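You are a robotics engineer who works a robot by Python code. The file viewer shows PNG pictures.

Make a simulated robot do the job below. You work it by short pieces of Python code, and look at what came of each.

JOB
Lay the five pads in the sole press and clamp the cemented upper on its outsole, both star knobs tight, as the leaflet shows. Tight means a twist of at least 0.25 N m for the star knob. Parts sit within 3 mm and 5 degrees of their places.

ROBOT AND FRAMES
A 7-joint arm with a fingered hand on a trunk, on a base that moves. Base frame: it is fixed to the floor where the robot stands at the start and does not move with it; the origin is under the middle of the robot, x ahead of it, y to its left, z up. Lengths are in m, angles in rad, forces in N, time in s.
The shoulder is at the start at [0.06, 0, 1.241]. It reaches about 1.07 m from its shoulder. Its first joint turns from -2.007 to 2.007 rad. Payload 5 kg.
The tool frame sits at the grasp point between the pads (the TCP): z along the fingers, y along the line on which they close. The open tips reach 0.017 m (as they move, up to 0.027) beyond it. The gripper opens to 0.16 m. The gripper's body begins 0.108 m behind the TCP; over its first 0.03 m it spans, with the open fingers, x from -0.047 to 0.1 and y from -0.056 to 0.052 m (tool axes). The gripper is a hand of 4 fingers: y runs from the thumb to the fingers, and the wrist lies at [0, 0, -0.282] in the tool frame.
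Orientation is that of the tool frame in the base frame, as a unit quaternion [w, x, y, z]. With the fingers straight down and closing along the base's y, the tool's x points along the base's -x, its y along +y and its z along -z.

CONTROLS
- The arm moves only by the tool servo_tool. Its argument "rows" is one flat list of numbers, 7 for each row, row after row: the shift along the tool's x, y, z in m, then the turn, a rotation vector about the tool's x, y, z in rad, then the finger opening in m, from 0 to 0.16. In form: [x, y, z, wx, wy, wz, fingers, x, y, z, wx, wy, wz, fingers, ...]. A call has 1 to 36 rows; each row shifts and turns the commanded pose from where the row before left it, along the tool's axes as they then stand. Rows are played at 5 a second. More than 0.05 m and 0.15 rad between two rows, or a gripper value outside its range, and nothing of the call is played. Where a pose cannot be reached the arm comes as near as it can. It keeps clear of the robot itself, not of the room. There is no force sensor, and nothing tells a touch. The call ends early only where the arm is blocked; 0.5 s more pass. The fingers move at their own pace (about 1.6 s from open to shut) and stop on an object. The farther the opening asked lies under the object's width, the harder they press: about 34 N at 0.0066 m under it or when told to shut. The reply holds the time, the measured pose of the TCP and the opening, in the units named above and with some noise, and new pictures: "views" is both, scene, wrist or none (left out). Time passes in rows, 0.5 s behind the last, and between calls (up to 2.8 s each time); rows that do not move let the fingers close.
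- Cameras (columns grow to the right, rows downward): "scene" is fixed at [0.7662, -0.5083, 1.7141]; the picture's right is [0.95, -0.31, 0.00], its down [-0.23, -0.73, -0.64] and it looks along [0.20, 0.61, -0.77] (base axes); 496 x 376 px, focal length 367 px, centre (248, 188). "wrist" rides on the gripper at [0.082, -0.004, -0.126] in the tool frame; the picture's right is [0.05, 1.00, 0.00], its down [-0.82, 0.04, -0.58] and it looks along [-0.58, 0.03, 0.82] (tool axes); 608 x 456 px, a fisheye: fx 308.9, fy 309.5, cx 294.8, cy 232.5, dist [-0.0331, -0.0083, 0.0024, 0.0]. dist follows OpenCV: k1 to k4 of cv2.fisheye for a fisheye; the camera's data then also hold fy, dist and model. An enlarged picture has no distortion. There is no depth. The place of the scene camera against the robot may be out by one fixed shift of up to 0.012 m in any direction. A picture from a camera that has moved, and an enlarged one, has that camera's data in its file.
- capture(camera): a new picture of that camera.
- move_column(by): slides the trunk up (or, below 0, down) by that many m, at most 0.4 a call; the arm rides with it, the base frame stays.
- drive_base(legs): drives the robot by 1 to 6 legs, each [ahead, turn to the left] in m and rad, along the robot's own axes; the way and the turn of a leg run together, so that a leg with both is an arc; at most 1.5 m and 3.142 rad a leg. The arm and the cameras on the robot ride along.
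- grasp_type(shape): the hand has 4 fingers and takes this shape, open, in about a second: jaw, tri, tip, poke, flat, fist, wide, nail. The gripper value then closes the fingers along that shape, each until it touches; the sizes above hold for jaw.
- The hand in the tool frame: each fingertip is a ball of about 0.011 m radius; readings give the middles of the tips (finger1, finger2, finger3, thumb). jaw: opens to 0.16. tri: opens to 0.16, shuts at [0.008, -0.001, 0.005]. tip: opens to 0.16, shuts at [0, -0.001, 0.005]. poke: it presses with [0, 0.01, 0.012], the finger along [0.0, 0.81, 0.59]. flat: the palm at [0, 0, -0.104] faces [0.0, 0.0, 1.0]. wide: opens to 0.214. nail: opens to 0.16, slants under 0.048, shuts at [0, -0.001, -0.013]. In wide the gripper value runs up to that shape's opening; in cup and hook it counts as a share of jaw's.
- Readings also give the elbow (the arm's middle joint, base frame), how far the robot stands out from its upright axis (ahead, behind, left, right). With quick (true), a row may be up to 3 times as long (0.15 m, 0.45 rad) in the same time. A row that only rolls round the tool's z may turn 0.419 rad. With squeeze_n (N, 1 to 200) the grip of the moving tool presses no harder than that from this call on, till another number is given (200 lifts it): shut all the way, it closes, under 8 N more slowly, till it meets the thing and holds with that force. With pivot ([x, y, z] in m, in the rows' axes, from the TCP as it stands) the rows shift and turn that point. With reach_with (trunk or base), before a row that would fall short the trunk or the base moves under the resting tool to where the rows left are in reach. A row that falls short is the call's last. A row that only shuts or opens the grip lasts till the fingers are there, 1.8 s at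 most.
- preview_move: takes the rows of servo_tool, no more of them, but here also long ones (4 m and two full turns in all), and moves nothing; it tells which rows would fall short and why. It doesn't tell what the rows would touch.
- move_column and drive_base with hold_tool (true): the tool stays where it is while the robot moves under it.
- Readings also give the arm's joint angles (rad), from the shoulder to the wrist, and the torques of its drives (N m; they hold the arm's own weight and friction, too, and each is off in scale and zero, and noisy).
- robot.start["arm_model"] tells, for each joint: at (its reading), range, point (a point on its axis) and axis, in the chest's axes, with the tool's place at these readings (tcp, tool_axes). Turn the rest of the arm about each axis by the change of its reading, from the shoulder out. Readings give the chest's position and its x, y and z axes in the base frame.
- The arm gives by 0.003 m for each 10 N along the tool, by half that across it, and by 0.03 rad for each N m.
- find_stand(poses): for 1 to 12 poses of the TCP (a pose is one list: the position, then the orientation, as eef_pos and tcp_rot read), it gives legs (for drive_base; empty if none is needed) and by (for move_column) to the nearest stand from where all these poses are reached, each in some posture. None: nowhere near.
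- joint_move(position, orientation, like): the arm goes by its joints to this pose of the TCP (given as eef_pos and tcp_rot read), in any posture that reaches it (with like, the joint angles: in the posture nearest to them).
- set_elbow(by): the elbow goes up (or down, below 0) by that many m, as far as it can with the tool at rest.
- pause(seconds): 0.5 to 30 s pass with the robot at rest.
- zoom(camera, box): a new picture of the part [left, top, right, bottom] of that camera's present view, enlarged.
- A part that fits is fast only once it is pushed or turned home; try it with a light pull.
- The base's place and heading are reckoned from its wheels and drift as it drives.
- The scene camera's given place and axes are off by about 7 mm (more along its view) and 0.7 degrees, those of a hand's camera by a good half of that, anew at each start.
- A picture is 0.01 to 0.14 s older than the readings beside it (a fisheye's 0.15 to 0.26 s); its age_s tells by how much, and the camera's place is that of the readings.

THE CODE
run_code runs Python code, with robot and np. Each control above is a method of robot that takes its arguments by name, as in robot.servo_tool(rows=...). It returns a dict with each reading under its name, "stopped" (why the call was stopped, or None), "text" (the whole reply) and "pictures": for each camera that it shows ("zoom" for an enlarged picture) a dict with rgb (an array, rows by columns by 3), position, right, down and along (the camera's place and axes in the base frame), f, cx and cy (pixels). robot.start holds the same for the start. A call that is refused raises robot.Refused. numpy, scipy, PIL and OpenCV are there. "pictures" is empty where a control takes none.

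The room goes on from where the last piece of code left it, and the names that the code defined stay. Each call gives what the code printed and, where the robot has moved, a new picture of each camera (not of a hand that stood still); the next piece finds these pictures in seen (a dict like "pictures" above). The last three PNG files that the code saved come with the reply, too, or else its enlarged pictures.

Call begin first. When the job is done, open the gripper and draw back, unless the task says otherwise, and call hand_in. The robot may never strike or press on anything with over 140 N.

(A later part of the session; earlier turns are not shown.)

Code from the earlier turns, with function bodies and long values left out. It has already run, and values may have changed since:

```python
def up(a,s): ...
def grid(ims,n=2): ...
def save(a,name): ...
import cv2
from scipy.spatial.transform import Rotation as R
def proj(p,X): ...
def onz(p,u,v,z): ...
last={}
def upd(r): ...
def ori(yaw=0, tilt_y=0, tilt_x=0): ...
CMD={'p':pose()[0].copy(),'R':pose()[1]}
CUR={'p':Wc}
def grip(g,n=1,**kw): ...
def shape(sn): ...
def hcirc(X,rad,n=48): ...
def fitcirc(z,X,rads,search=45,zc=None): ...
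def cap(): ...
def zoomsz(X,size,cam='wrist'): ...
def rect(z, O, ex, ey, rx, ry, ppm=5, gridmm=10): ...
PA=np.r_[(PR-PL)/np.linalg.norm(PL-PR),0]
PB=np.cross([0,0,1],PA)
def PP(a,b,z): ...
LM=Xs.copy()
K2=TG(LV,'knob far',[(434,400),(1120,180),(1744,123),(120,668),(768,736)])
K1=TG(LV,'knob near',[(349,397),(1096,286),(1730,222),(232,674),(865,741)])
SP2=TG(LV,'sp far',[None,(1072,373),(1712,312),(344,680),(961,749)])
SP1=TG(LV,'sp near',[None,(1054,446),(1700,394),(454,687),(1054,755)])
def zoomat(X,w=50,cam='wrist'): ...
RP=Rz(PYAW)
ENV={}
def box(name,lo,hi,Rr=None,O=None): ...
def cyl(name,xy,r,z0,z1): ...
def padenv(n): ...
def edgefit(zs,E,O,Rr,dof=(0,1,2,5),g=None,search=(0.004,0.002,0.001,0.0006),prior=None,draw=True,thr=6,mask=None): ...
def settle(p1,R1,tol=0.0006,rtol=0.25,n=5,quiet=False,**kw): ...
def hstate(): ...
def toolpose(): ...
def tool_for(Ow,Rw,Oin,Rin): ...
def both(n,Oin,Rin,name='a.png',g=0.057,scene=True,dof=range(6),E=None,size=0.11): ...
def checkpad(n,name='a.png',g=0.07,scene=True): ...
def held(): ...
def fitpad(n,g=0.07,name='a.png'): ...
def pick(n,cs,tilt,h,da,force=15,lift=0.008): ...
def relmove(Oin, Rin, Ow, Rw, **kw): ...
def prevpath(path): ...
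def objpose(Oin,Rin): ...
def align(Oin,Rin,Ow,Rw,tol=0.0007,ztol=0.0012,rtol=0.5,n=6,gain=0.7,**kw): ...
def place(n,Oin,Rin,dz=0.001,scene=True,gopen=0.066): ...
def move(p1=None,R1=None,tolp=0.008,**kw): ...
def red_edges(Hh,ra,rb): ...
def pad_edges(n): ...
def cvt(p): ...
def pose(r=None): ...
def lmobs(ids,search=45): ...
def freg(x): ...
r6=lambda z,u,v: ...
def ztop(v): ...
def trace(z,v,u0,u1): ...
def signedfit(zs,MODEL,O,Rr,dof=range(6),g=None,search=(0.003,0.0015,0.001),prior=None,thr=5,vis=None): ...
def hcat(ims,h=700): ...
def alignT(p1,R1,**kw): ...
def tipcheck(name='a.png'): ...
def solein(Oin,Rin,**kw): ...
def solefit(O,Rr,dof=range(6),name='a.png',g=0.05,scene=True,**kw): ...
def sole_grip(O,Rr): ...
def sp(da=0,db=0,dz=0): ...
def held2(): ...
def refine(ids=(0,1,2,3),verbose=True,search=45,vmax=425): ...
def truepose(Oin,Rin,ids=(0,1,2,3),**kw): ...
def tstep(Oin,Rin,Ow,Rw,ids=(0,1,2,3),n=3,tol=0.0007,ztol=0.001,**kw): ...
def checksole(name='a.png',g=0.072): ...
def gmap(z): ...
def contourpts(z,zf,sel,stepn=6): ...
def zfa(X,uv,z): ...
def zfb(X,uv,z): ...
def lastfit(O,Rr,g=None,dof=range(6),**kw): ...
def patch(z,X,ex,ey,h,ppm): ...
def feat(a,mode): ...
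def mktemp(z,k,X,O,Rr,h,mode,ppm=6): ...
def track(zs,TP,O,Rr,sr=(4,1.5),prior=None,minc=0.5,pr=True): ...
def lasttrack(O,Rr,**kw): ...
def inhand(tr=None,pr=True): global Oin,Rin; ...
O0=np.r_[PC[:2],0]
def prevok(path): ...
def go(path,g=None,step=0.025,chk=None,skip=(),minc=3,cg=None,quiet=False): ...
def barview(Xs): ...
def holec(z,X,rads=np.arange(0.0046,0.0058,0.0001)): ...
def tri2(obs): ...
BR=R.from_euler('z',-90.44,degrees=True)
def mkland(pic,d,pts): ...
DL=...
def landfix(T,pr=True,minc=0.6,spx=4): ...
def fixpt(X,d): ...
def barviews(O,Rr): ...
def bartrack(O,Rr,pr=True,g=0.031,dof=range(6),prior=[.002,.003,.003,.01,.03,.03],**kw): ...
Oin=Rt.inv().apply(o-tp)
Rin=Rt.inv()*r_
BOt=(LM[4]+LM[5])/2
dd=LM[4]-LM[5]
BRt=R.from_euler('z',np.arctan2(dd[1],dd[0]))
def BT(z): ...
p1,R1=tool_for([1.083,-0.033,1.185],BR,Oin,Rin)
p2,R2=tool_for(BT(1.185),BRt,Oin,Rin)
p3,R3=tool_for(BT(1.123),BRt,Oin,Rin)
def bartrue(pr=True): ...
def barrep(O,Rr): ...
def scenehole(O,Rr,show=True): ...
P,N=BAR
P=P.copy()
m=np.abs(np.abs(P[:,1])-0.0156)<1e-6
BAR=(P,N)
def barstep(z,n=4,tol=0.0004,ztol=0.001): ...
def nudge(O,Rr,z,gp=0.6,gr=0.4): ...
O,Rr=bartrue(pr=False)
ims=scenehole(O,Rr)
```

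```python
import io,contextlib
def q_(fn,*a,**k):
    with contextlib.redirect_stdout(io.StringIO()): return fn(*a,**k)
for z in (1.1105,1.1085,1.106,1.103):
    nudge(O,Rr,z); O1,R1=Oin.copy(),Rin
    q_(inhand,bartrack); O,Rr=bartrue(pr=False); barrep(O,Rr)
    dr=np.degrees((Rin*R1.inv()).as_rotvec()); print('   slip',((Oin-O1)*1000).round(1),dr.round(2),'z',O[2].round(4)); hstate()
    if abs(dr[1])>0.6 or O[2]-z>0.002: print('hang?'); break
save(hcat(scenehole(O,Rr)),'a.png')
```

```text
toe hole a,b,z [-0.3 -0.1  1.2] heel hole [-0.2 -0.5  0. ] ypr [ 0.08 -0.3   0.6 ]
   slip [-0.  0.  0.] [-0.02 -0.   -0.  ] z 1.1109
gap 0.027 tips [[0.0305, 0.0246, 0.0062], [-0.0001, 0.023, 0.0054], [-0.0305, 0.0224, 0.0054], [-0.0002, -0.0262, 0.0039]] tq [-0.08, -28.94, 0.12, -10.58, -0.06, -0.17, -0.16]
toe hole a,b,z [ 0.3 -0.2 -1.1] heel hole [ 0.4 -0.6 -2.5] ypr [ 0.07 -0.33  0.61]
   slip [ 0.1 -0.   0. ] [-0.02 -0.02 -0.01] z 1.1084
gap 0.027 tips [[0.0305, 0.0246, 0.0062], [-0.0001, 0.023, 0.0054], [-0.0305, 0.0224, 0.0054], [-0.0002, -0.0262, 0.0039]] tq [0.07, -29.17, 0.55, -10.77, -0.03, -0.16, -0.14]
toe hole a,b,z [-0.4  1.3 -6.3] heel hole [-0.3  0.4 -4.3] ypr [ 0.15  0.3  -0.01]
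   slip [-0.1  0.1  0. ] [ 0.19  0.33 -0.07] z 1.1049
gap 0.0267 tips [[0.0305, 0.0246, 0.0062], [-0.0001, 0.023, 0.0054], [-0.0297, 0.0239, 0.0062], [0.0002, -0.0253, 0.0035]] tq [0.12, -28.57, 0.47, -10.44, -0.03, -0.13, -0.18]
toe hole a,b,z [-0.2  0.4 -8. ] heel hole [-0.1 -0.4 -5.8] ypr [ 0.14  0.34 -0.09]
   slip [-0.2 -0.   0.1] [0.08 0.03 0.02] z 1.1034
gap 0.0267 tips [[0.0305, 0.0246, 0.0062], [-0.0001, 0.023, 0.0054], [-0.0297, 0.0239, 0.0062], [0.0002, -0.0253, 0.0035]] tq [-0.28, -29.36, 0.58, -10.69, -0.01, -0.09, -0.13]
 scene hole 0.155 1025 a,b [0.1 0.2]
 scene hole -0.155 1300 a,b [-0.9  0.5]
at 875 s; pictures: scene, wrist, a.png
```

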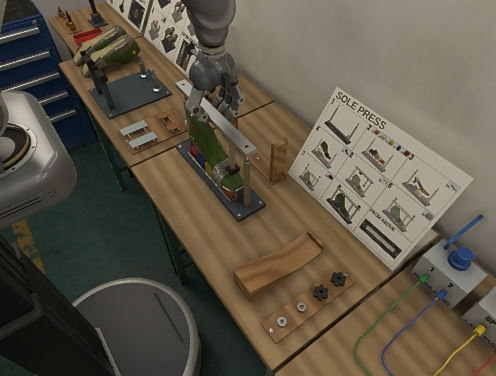

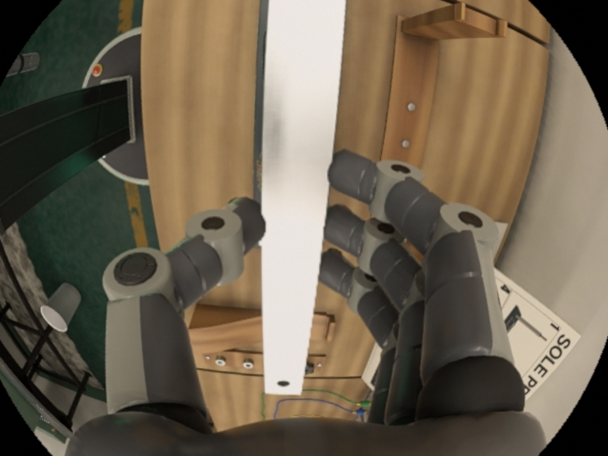

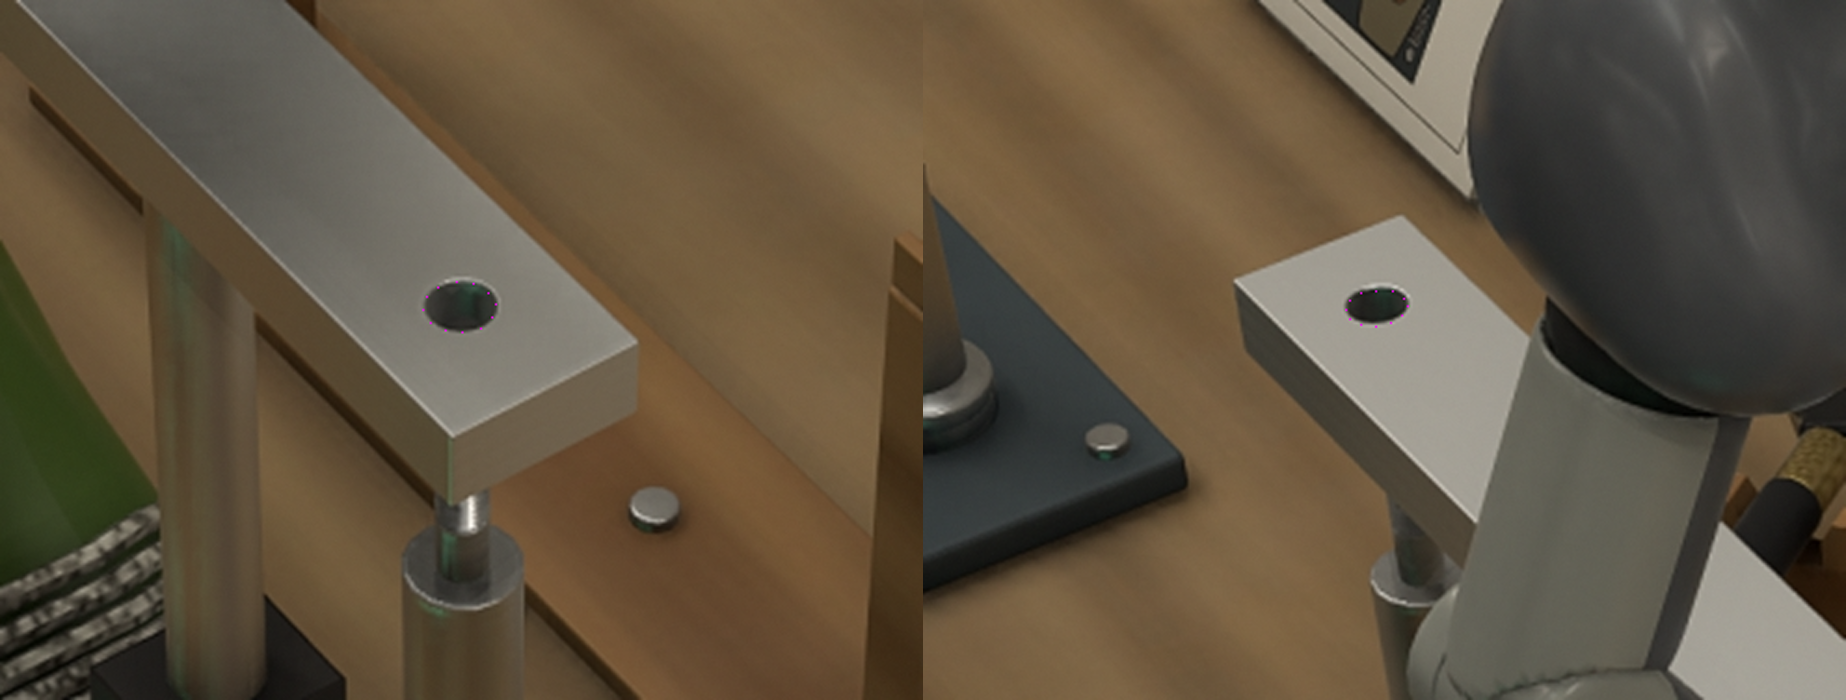

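```python
def bstep(dz):
    global O,Rr
    move(CMD['p']+[0,0,-dz],sync=0,quiet=True,step=0.002,hold=1); O1,R1=Oin.copy(),Rin
    O,Rr,_=q_(inhand,bartrack); barrep(O,Rr)
    dr=np.degrees((Rin*R1.inv()).as_rotvec()); print('   slip',((Oin-O1)*1000).round(1),dr.round(2),'z',O[2].round(4),'cmd-meas',((CMD['p']-pose()[0])*1000).round(1)); hstate()
    return abs(dr[1])>0.6 or np.linalg.norm(Oin-O1)>0.0012
for i in range(5):
    if bstep(0.005): print('hang?'); break
save(hcat(scenehole(O,Rr)),'a.png'); save(zoomsz(PP(0.09,0,0.95),0.14,'scene')['rgb'],'b.png')
```

```text
toe hole a,b,z [ -0.4   0.8 -11.7] heel hole [-0.3 -0.3 -9.5] ypr [ 0.2   0.33 -0.22]
   slip [ 0.1 -0.  -0.1] [0.03 0.01 0.  ] z 1.0996 cmd-meas [ 0.3 -0.9 -0.6]
gap 0.0267 tips [[0.0305, 0.0246, 0.0062], [-0.0001, 0.023, 0.0054], [-0.0297, 0.0239, 0.0062], [0.0002, -0.0253, 0.0035]] tq [-0.4, -30.14, 0.35, -10.58, 0.01, -0.17, -0.15]
toe hole a,b,z [ -0.2   0.9 -18.4] heel hole [ -0.1  -0.1 -15.8] ypr [ 0.18  0.4  -0.06]
   slip [0.1 0.  0.1] [-0.02 -0.04  0.  ] z 1.0932 cmd-meas [-0.6 -1.1  1.2]
gap 0.0267 tips [[0.0305, 0.0246, 0.0062], [-0.0001, 0.023, 0.0054], [-0.0297, 0.0239, 0.0062], [0.0002, -0.0253, 0.0035]] tq [-0.09, -29.98, 0.44, -10.1, 0.02, -0.04, -0.21]
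toe hole a,b,z [  0.3   0.4 -23.5] heel hole [  0.4  -0.7 -20.6] ypr [ 0.2   0.47 -0.1 ]
   slip [-0.2  0.1 -0.1] [-0.    0.08 -0.02] z 1.0883 cmd-meas [ 0.1 -0.3 -0.3]
gap 0.0267 tips [[0.0305, 0.0246, 0.0062], [-0.0001, 0.023, 0.0054], [-0.0297, 0.0239, 0.0062], [0.0002, -0.0253, 0.0035]] tq [-0.2, -29.58, 0.83, -9.99, -0.04, -0.11, -0.17]
toe hole a,b,z [  0.2  -0.1 -28.2] heel hole [  0.3  -0.8 -24.7] ypr [ 0.13  0.57 -0.15]
   slip [-0.3 -0.   0.1] [ 0.01  0.05 -0.01] z 1.0838 cmd-meas [ 1.4 -0.7 -0. ]
gap 0.0267 tips [[0.0305, 0.0246, 0.0062], [-0.0001, 0.023, 0.0054], [-0.0297, 0.0239, 0.0062], [0.0002, -0.0253, 0.0035]] tq [0.17, -29.47, 0.79, -9.69, -0.02, -0.15, -0.18]
toe hole a,b,z [  0.4   0.1 -33.2] heel hole [  0.5  -1.1 -30.2] ypr [ 0.22  0.47 -0.39]
   slip [ 0.9  0.  -0. ] [ 0.2  -0.12  0.02] z 1.0786 cmd-meas [0.9 0.5 0.6]
gap 0.0267 tips [[0.0305, 0.0246, 0.0062], [-0.0001, 0.023, 0.0054], [-0.0297, 0.0239, 0.0062], [0.0002, -0.0253, 0.0035]] tq [-0.19, -29.62, 0.31, -9.6, -0.04, -0.19, -0.17]
 scene hole 0.155 739 a,b [ 0.3 -0.2]
 scene hole -0.155 803 a,b [ 0.6 -0. ]
at 883 s; pictures: scene, wrist, a.png, b.png
```

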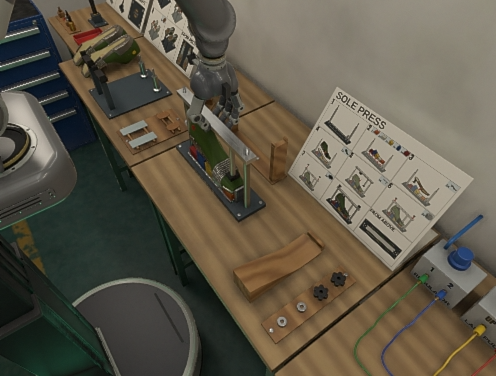

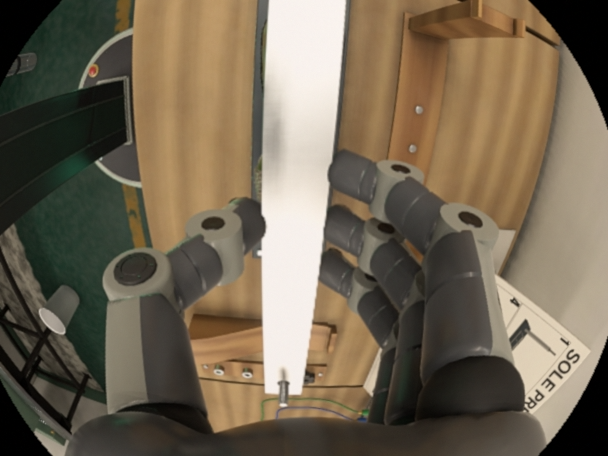

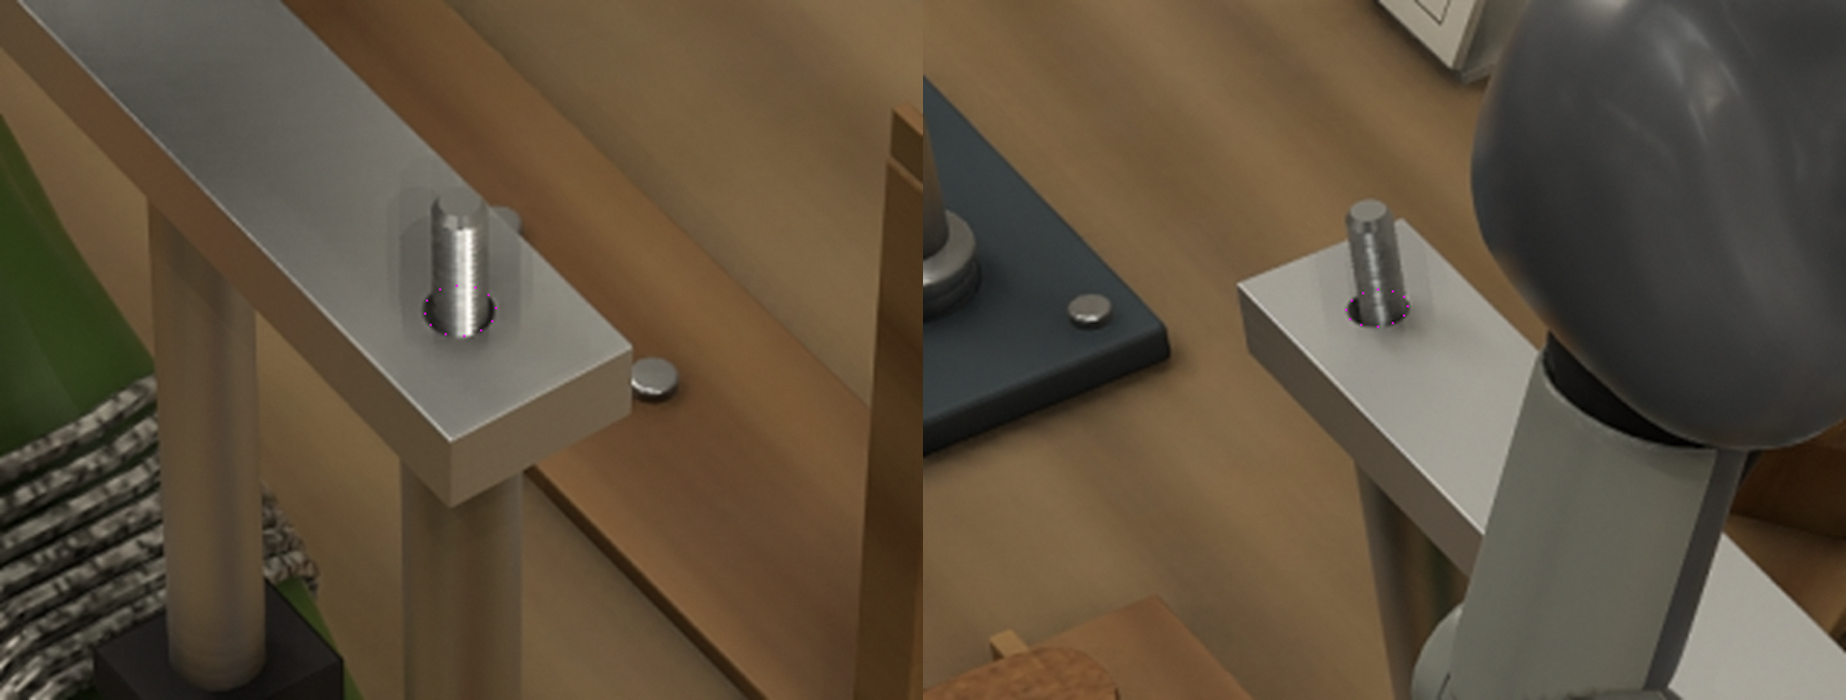

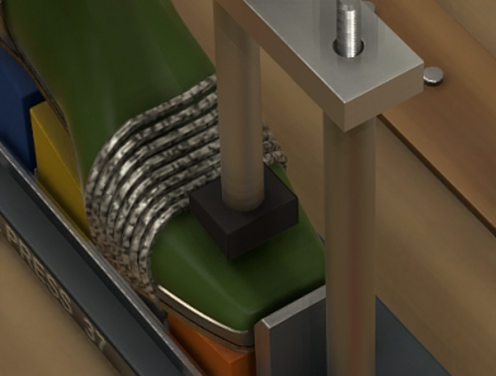

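```python
move(CMD['p'],R.from_rotvec(PB*np.radians(-0.4))*R.from_rotvec([0,0,np.radians(-0.1)])*CMD['R'],sync=0,quiet=True)
zp=None
for i in range(7):
    h=bstep(0.002)
    tq=last.get('joint_torques',None)
    if h or (zp is not None and zp-O[2]<0.0008 and CMD['p'][2]-pose()[0][2]<-0.0012): print('rest?'); break
    zp=O[2]
save(hcat(scenehole(O,Rr)),'a.png'); save(zoomsz(PP(0.09,0,0.95),0.14,'scene')['rgb'],'b.png')
```

```text
toe hole a,b,z [ -0.1  -0.8 -35.5] heel hole [ -0.   -1.2 -33.4] ypr [ 0.09  0.31 -0.14]
   slip [-0.8 -0.   0.1] [-0.19  0.04 -0.02] z 1.0759 cmd-meas [ 0.5 -1.1  1.1]
gap 0.0267 tips [[0.0305, 0.0246, 0.0062], [-0.0001, 0.023, 0.0054], [-0.0297, 0.0239, 0.0062], [0.0002, -0.0253, 0.0035]] tq [-0.18, -29.67, 0.58, -9.47, -0.04, -0.06, -0.17]
toe hole a,b,z [ -0.2   0.1 -39.5] heel hole [ -0.   -1.1 -36.5] ypr [ 0.21  0.49 -0.43]
   slip [ 0.7  0.1 -0.1] [ 0.23  0.   -0.01] z 1.0723 cmd-meas [ 1.2 -0.   1.5]
gap 0.0267 tips [[0.0305, 0.0246, 0.0062], [-0.0008, 0.024, 0.0059], [-0.0297, 0.0239, 0.0062], [0.0002, -0.0253, 0.0035]] tq [-0.1, -30.67, 0.5, -9.95, -0.1, -0.16, -0.17]
toe hole a,b,z [  0.2   1.2 -40.6] heel hole [  0.3   0.1 -37.7] ypr [ 0.21  0.46 -0.22]
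   slip [-0.7 -0.   0.1] [-0.06  0.08 -0.04] z 1.0711 cmd-meas [-0.2 -0.7  0.1]
gap 0.0267 tips [[0.0305, 0.0246, 0.0062], [-0.0008, 0.024, 0.0059], [-0.0297, 0.0239, 0.0062], [0.0002, -0.0253, 0.0035]] tq [-0.02, -30.47, -0.16, -9.77, -0.08, -0.08, -0.14]
toe hole a,b,z [ -1.   -1.  -42.3] heel hole [ -0.9  -1.5 -39.6] ypr [ 0.09  0.42 -0.4 ]
   slip [ 0.4  0.  -0. ] [ 0.14 -0.06  0.08] z 1.0693 cmd-meas [ 1.  -1.3  1.7]
gap 0.0267 tips [[0.0305, 0.0246, 0.0062], [-0.0008, 0.024, 0.0059], [-0.0297, 0.0239, 0.0062], [0.0002, -0.0253, 0.0035]] tq [0.11, -30.4, 0.99, -9.46, -0.04, -0.08, -0.18]
toe hole a,b,z [  1.   -0.9 -44.4] heel hole [  1.1  -0.7 -42. ] ypr [-0.05  0.39 -0.27]
   slip [-0.2  0.1  0.1] [-0.2 -0.   0.1] z 1.0671 cmd-meas [ 1.1 -0.9  1.5]
gap 0.0264 tips [[0.0305, 0.0246, 0.0062], [-0.0008, 0.024, 0.0059], [-0.0297, 0.0239, 0.0062], [0.0002, -0.0253, 0.0035]] tq [-0.37, -30.35, 0.65, -8.91, -0.08, 0.26, -0.15]
toe hole a,b,z [ -0.7   0.  -44.3] heel hole [ -0.6  -1.  -43.9] ypr [ 0.19  0.   -0.28]
   slip [ 0.3 -0.  -0.1] [ 0.15 -0.34 -0.14] z 1.0662 cmd-meas [ 1.2 -1.   1.6]
gap 0.0269 tips [[0.0305, 0.0246, 0.0062], [-0.0008, 0.024, 0.0059], [-0.0297, 0.0239, 0.0062], [0.0002, -0.0253, 0.0035]] tq [0.26, -29.0, -0.11, -8.75, -0.09, -0.01, -0.21]
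toe hole a,b,z [ -0.7   0.  -44.2] heel hole [ -0.5  -1.  -44. ] ypr [ 0.18 -0.04 -0.18]
   slip [ 0.1 -0.  -0. ] [-0.07 -0.05 -0.  ] z 1.0661 cmd-meas [ 1.2 -1.  -0.3]
gap 0.0269 tips [[0.0305, 0.0246, 0.0062], [-0.0008, 0.024, 0.0059], [-0.0297, 0.0239, 0.0062], [0.0002, -0.0253, 0.0035]] tq [0.06, -27.76, 0.24, -8.75, -0.04, -0.29, -0.14]
 scene hole 0.155 721 a,b [ 0.8 -0.2]
 scene hole -0.155 791 a,b [ 1.1 -0.3]
at 892 s; pictures: scene, wrist, a.png, b.png
```

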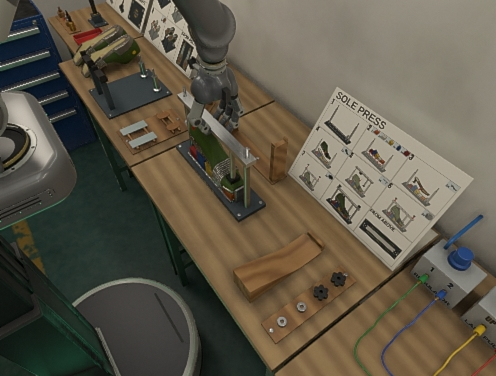

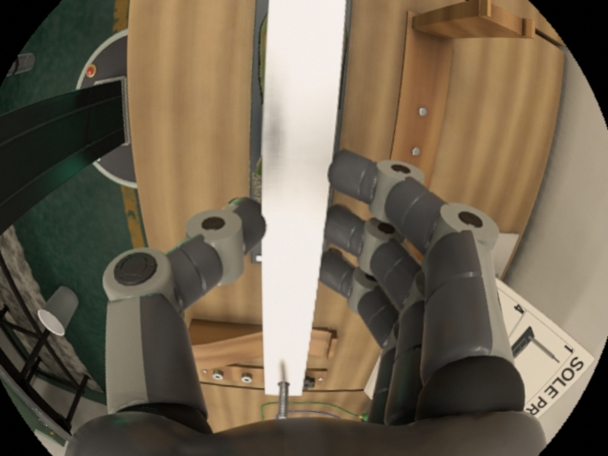

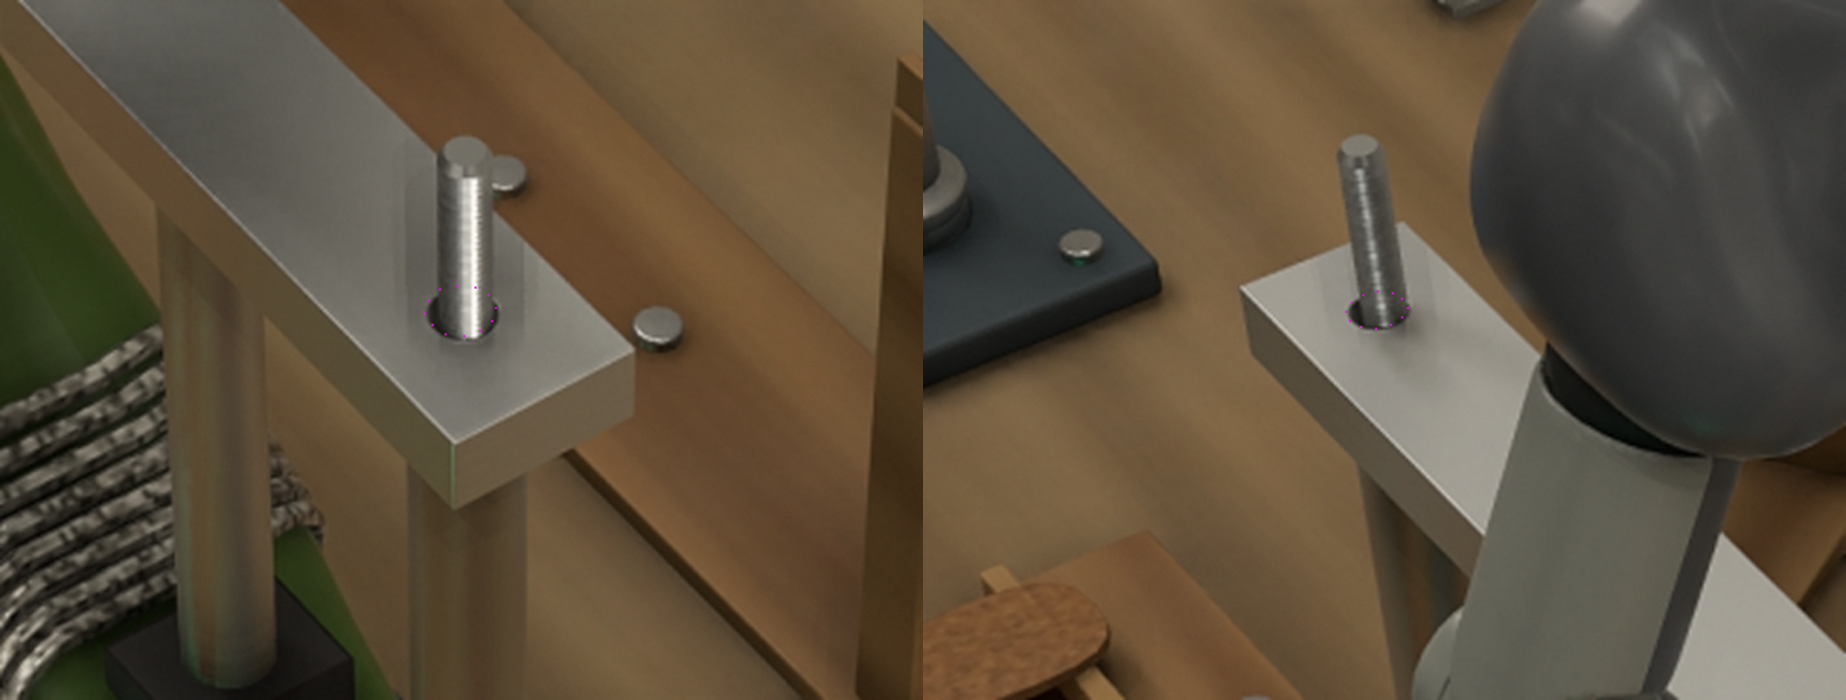

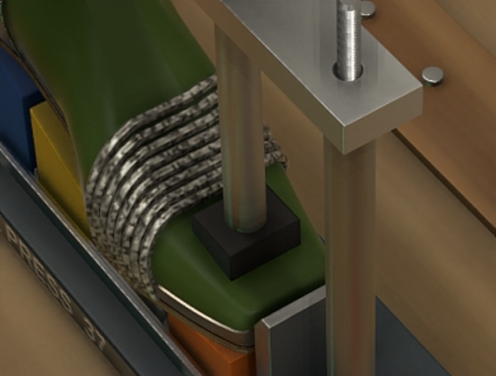

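```python
grip(0.0,squeeze_n=5); upd(robot.pause(seconds=1.0))
for g in (0.034,0.04,0.05,0.06): grip(g,n=2)
O,Rr,_=q_(inhand,bartrack); barrep(O,Rr); BOa,BRa=O,Rr
for k in ('bar','rod','rodfoot','heelblk'): del ENV[k]
box('bar',(-0.175,-0.016,1.053),(0.175,0.016,1.0662),RP,O0); cyl('rod',PP(0.094,0,0)[:2],0.007,0.93,1.053); box('heelblk',(-0.085,-0.016,1.02),(-0.04,0.016,1.053),RP,O0)
move(CMD['p']+[0,0,0.04],sync=0,step=0.01,quiet=True)
go([((0.938,-0.05,1.17),ori(-90,4)),((0.87,-0.04,1.17),ori(-45,5)),((0.84,-0.049,1.13),ori(0,-10)),((0.835,-0.049,1.05),ori(0,-14))],g=0.16,quiet=True)
upd(robot.pause(seconds=0.6)); cap()
sv=zoomsz(PP(0,0,0.98),0.36); save(up(sv['rgb'][::-1,::-1],2),'a.png')
```

```text
toe hole a,b,z [ -0.1  -0.7 -45. ] heel hole [  0.   -1.2 -44.3] ypr [ 0.1   0.06 -0.07]
[(43.3, 'lastAt', 'f3tip'), (45.0, 'bar', 'f3tip'), (46.1, 'heelblk', 'f3tip'), (56.4, 'lastA', 'f3tip')]
at 907 s; pictures: scene, wrist, a.png
```

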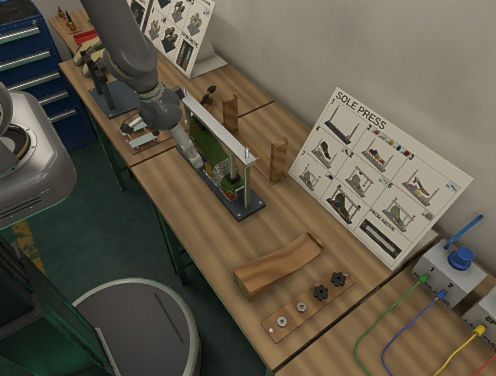

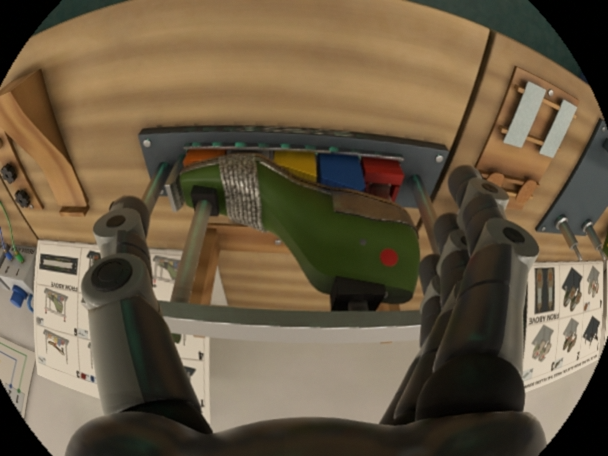

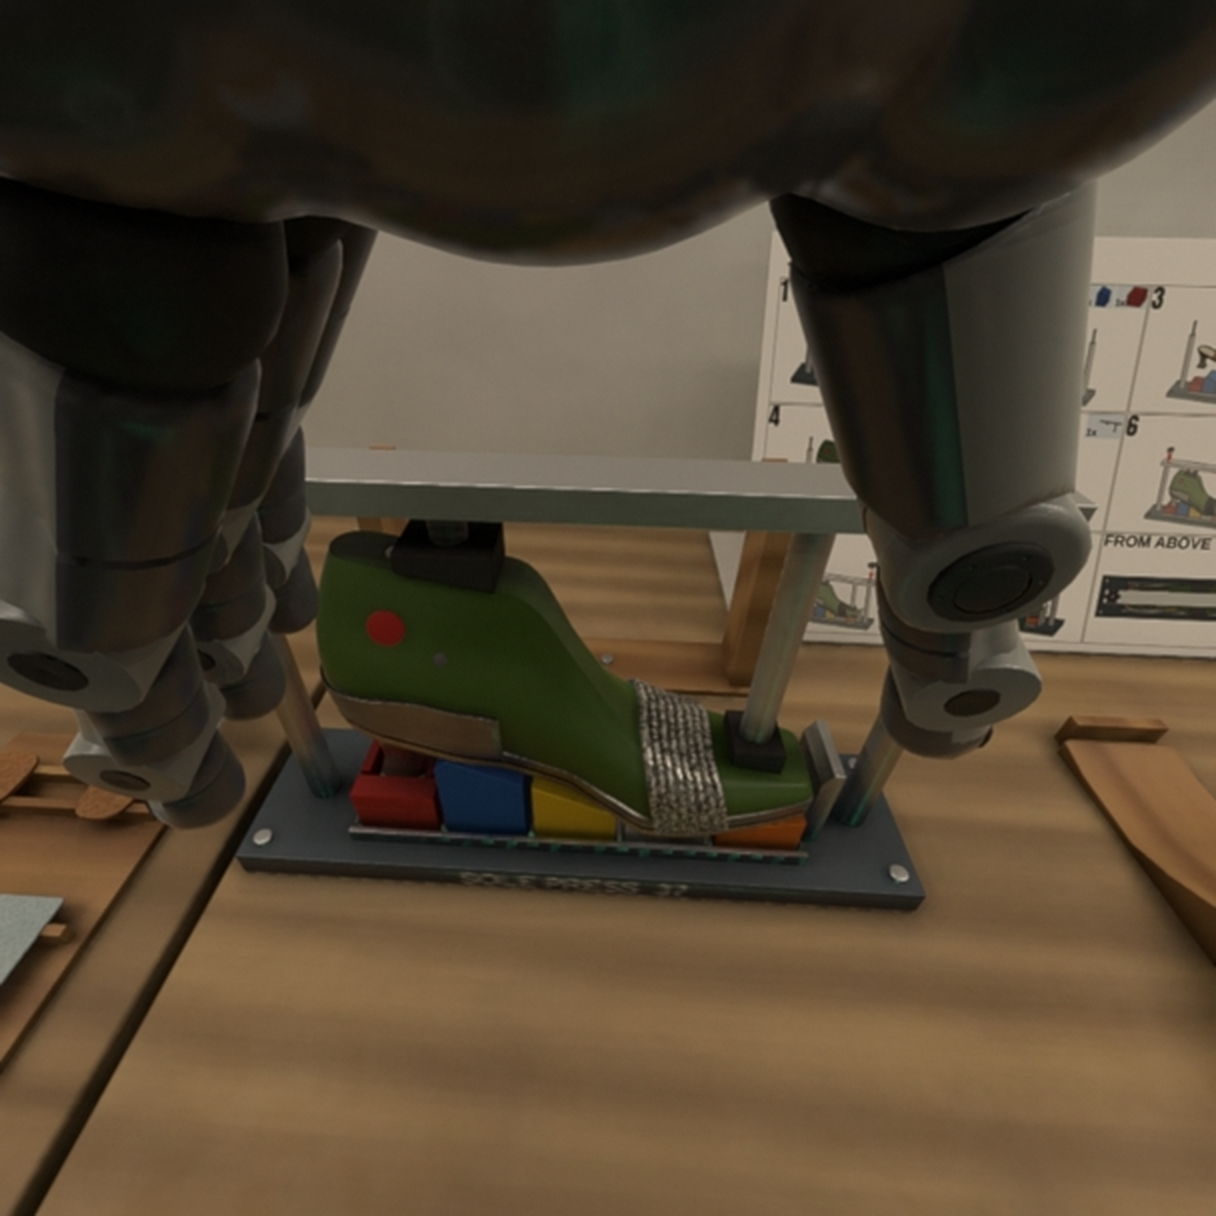

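```python
go([((0.84,-0.10,1.14),ori(0,-5)),((0.83,-0.35,1.12),ori(0,0)),((0.87,-0.525,0.98),ori(0,10))],g=0.10,quiet=True)
upd(robot.pause(seconds=0.6)); cap()
items=[SP1,SP2,K1,K2]; print(items)
def X3(X,z): return np.r_[np.array(X)[:2],z]
TV=[[zoomsz(X3(X,z),0.05) for X,z in zip(items,(0.87,0.87,0.877,0.877))]]; print(CUR['p']['position'])
go([((0.97,-0.525,0.96),ori(0,10))],quiet=True); upd(robot.pause(seconds=0.6)); cap()
TV.append([zoomsz(X3(X,z),0.05) for X,z in zip(items[1:],(0.87,0.877,0.877))]); print(CUR['p']['position'])
save(grid([z['rgb'] for z in TV[0]]+[np.zeros((608,608,3),np.uint8)]+[z['rgb'] for z in TV[1]],4),'a.png')
```

```text
[(43.6, 'lastAt', 'f3tip'), (45.2, 'bar', 'f3tip'), (46.1, 'heelblk', 'f3tip'), (51.8, 'cradle', 'f2tip')]
[array([ 0.8058, -0.5248,  0.8703]), array([ 0.8658, -0.5251,  0.8706]), array([ 0.926 , -0.5259,  0.877 ]), array([ 0.9852, -0.5255,  0.8775])]
[ 0.8069 -0.5274  1.1194]
[(50.9, 'cradle', 'f1tip'), (51.9, 'cradle2', 'f3tip'), (85.8, 'tray', 'f3tip'), (86.9, 'table', 'f3tip')]
[ 0.9058 -0.5264  1.1011]
at 917 s; pictures: scene, wrist
```

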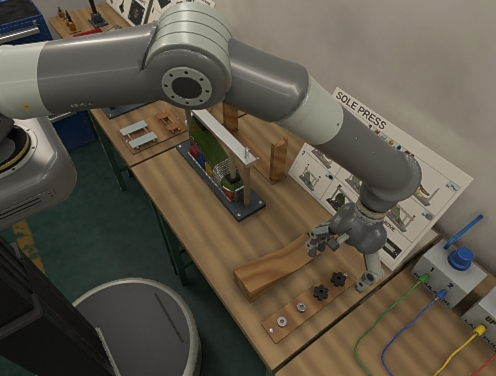

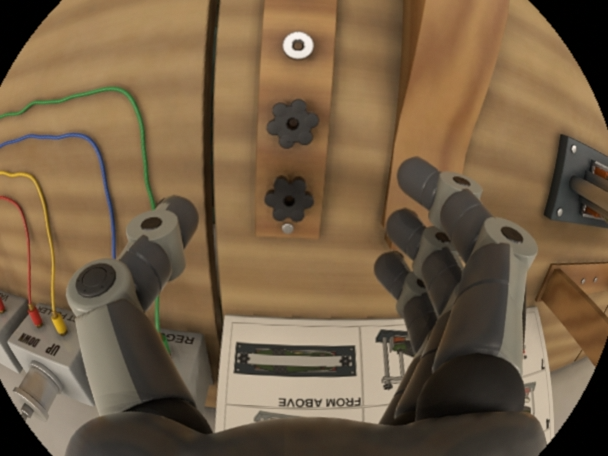

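View /workdir/runs/start0/a.png

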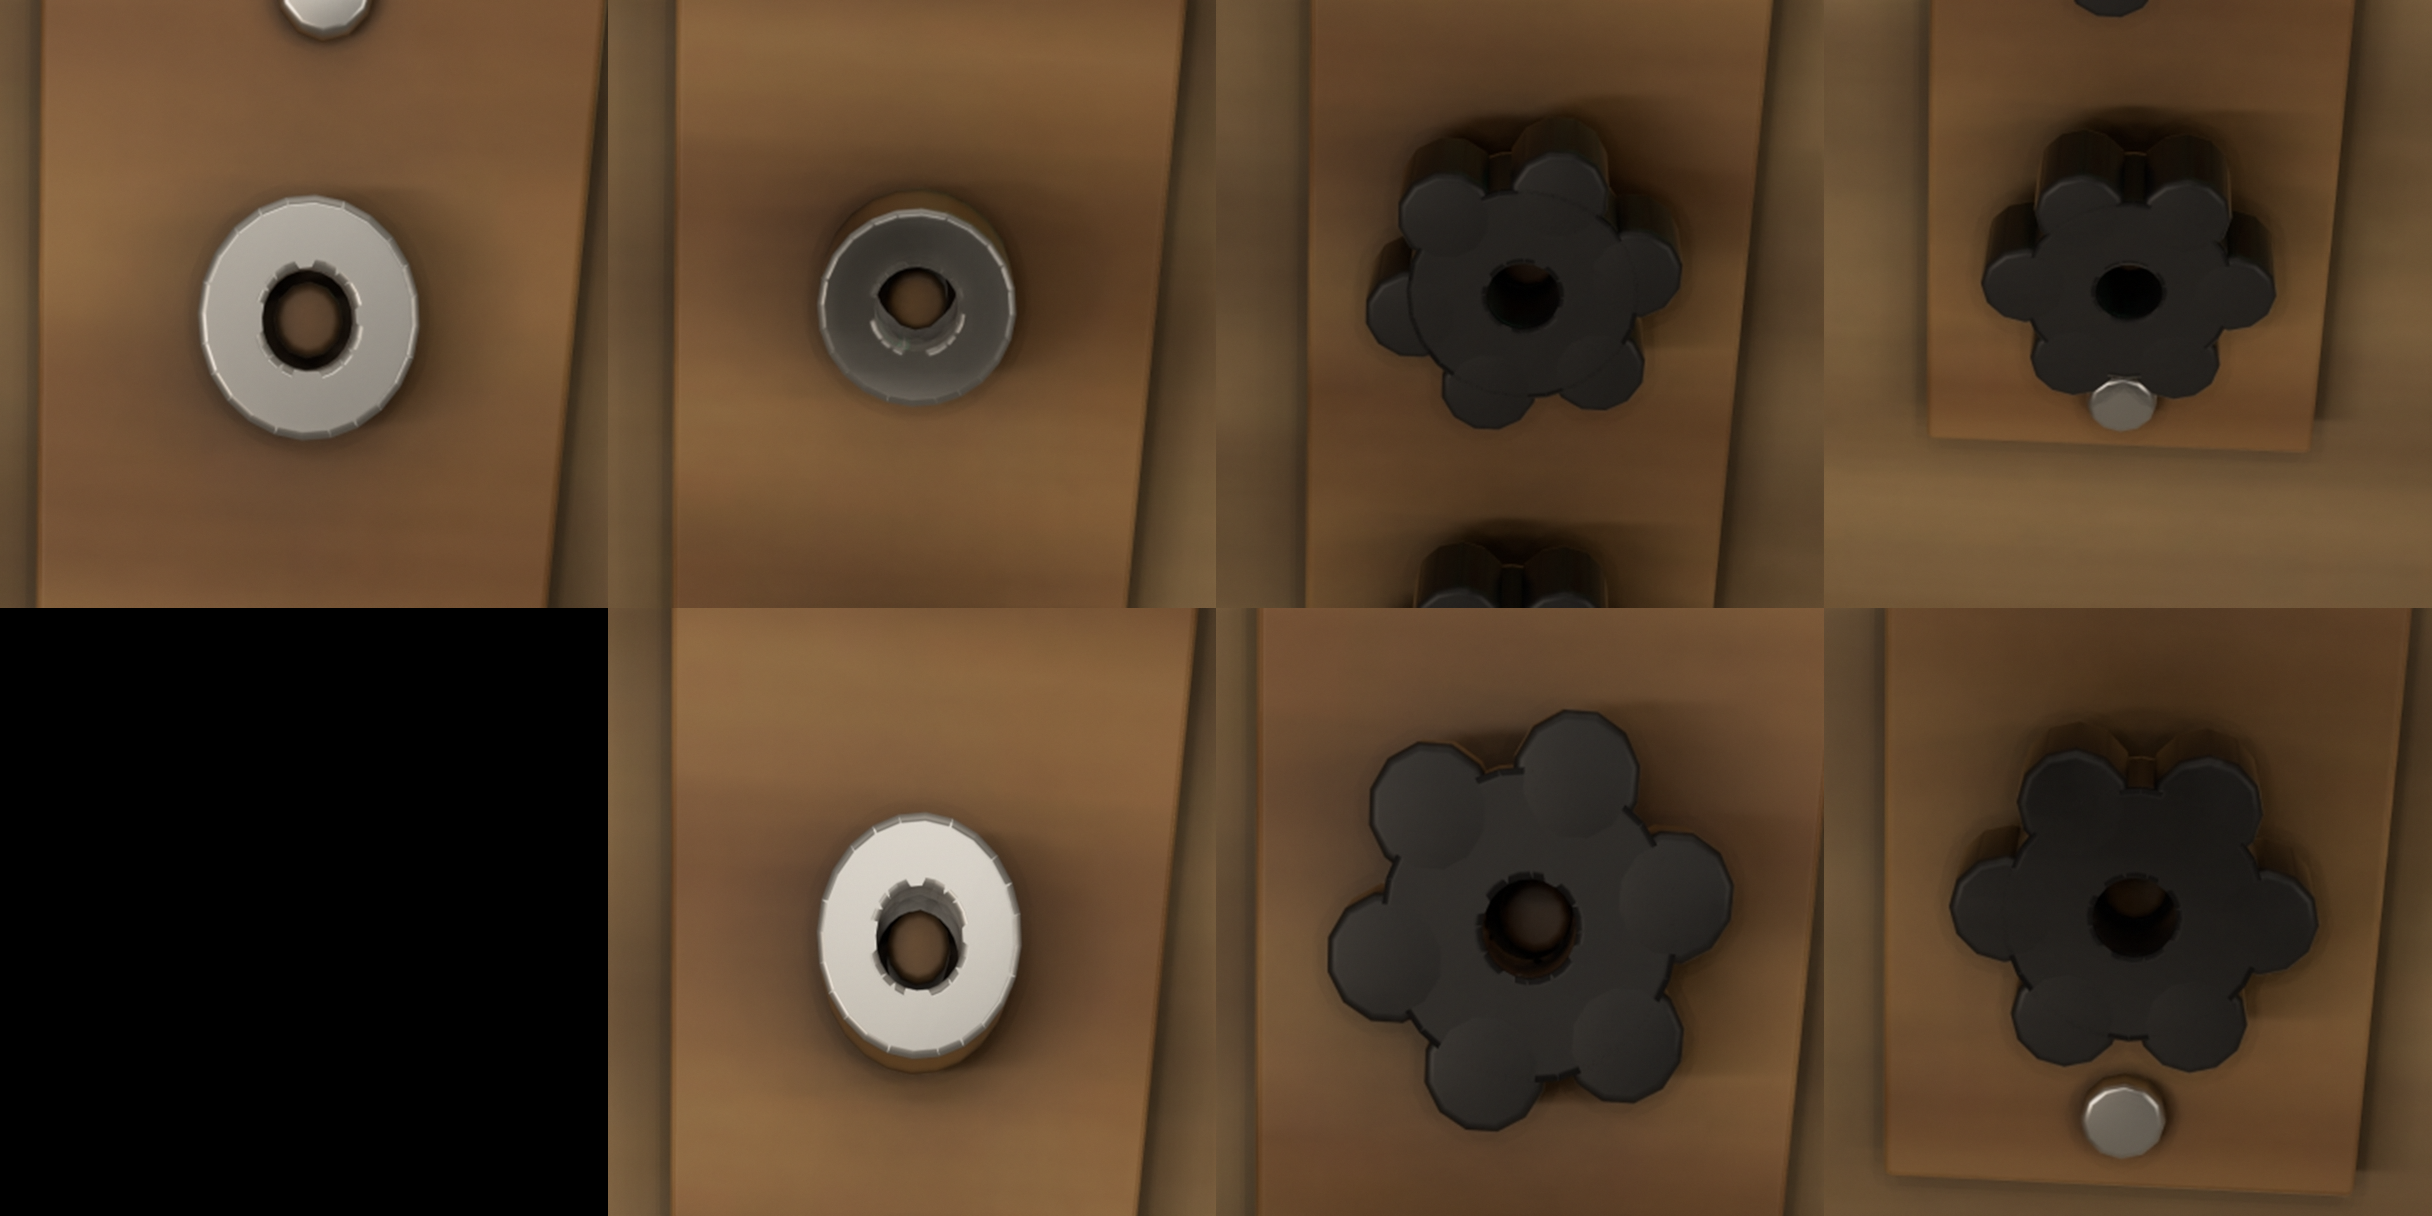

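```python
go([((0.86,-0.54,0.96),ori(0,-5)),((0.84,-0.56,0.925),ori(12,-30))],g=0.12,quiet=True,minc=10)
upd(robot.pause(seconds=0.6)); cap(); print(CUR['p']['position'])
TV.append([zoomsz(X3(X,z),0.05) for X,z in zip(items,(0.865,0.865,0.87,0.87))])
ims=[]
for z,X in zip(TV[2],items):
    d_=np.array(X[:2])-z['position'][:2]; d_/=np.linalg.norm(d_); ex=np.array([d_[1],-d_[0],0])
    ims.append(rect(z,X3(X,0),ex,(0,0,1),(-22,22),(842,892),ppm=12,gridmm=5))
save(np.hstack(ims),'a.png')
print([tri2([(TV[0][i+1],fitcirc(TV[0][i+1],X3(items[i+1],zz),[rr],search=30)[1]),(TV[1][i],fitcirc(TV[1][i],X3(items[i+1],zz),[rr],search=30)[1]),(TV[2][i+1],fitcirc(TV[2][i+1],X3(items[i+1],zz),[rr],search=40)[1])]) for i,(zz,rr) in enumerate(((0.8705,0.0098),(0.877,0.0045),(0.877,0.0045)))])
```

```text
[(30.1, 'cradle', 'f1tip'), (35.0, 'tray', 'f1tip'), (42.8, 'table', 'f1tip'), (48.5, 'cradle2', 'f3tip')]
[ 0.704  -0.5935  0.9923]
[array([ 0.8655, -0.5249,  0.8685]), array([ 0.9265, -0.5256,  0.8747]), array([ 0.9864, -0.5253,  0.8745])]
at 921 s; pictures: scene, wrist
```

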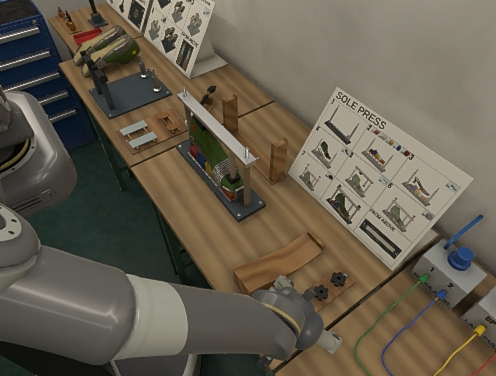

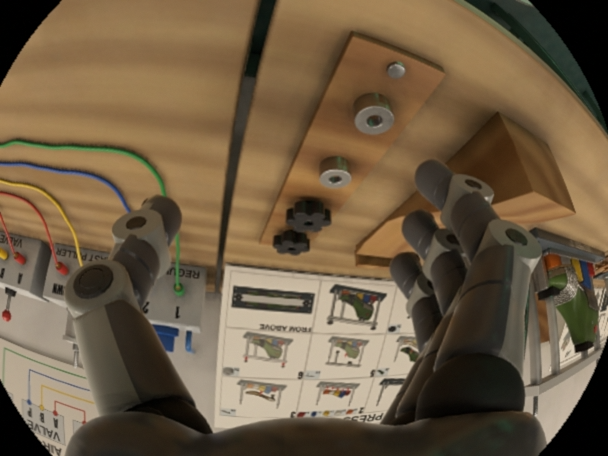

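View /workdir/runs/start0/a.png

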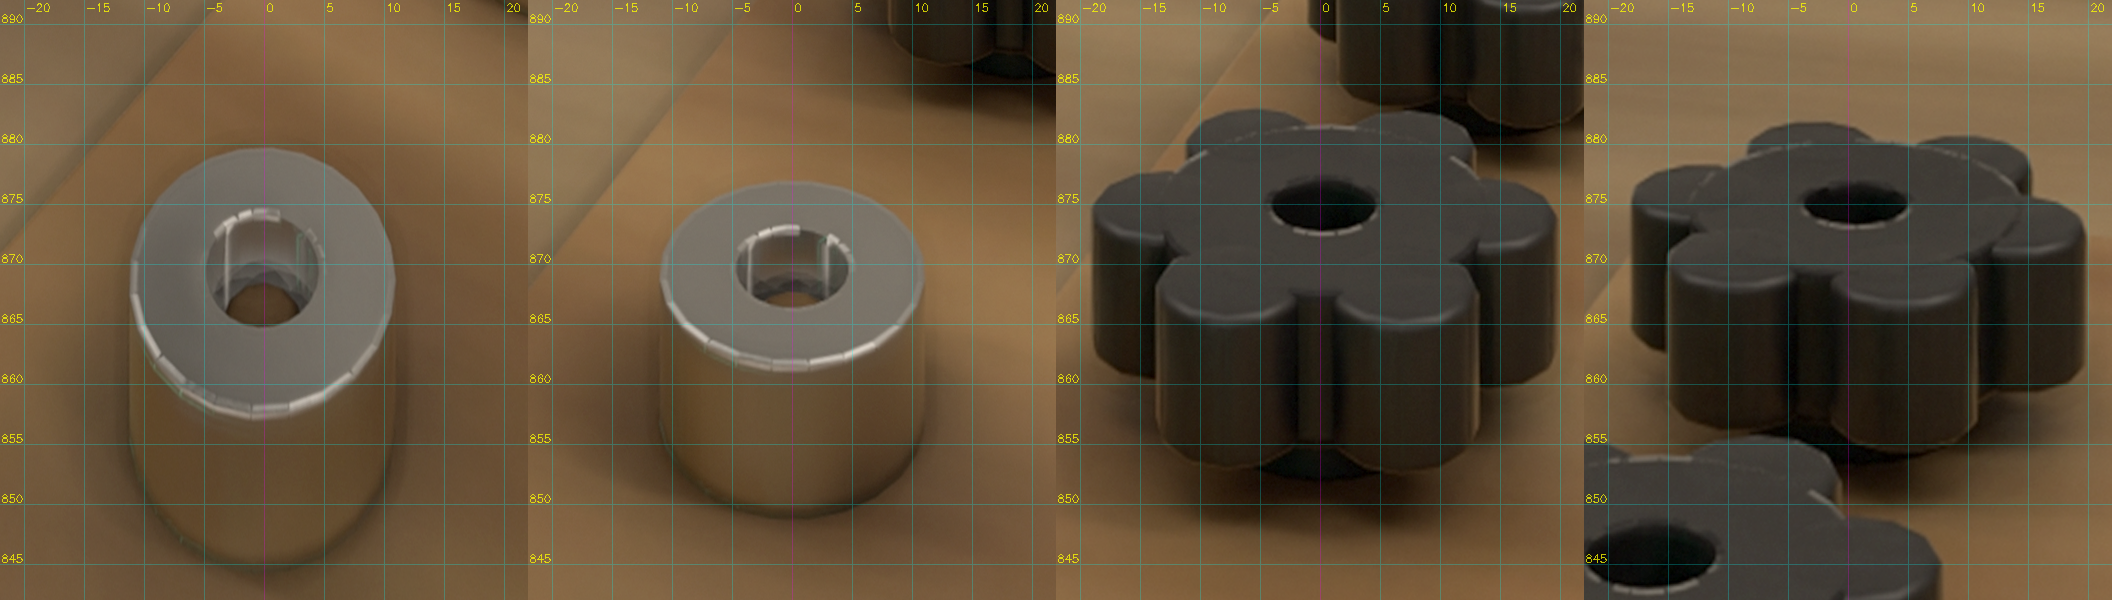

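View /workdir/runs/start0/tri.png

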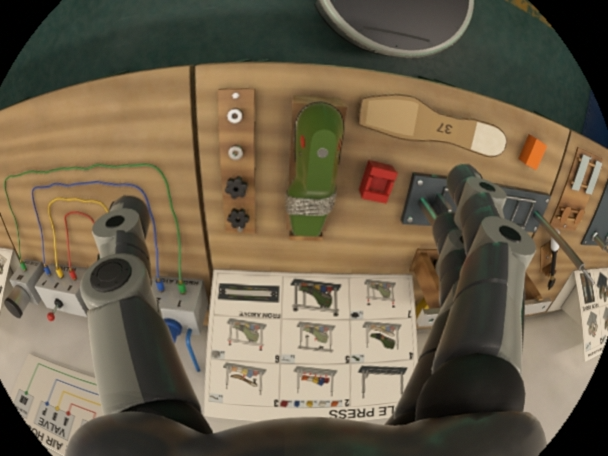

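```python
go([((0.85,-0.54,0.97),ori(5,-10)),((0.82,-0.525,0.99),ori(0,0))],quiet=True)
shape('nail'); ims=[]
for g in (0.048,0.032,0.022):
    grip(g,squeeze_n=200); upd(robot.pause(seconds=0.8)); hstate(); tp,Rt=toolpose()
    ims.append(zoomsz(tp,0.12)['rgb']); ims.append(zoomsz(tp,0.12,'scene')['rgb'])
save(np.vstack([hcat(ims[0::2]),cv2.resize(hcat(ims[1::2]),(2100,531))]),'a.png')
```

```text
[(33.6, 'cradle', 'f1tip'), (34.6, 'tray', 'f1tip'), (42.4, 'table', 'f1tip'), (51.1, 'cradle2', 'f3tip')]
gap 0.0483 tips [[0.0306, 0.1249, -0.0143], [0.0005, 0.0337, -0.0126], [-0.0299, 0.1215, -0.0135], [0.0002, -0.0371, -0.0137]] tq [-0.01, -33.2, 4.41, -8.36, -0.16, -0.1, -0.12]
gap 0.0318 tips [[0.03, 0.1235, -0.0142], [0.0005, 0.0256, -0.0118], [-0.0296, 0.1221, -0.0125], [0.0004, -0.0285, -0.0144]] tq [-0.05, -32.72, 4.02, -7.82, -0.14, -0.1, -0.18]
gap 0.0216 tips [[0.03, 0.124, -0.0148], [0.0005, 0.0212, -0.0125], [-0.0301, 0.125, -0.0155], [0.0001, -0.0246, -0.0137]] tq [0.28, -32.74, 4.43, -8.47, -0.09, -0.05, -0.2]
at 932 s; pictures: scene, wrist
```

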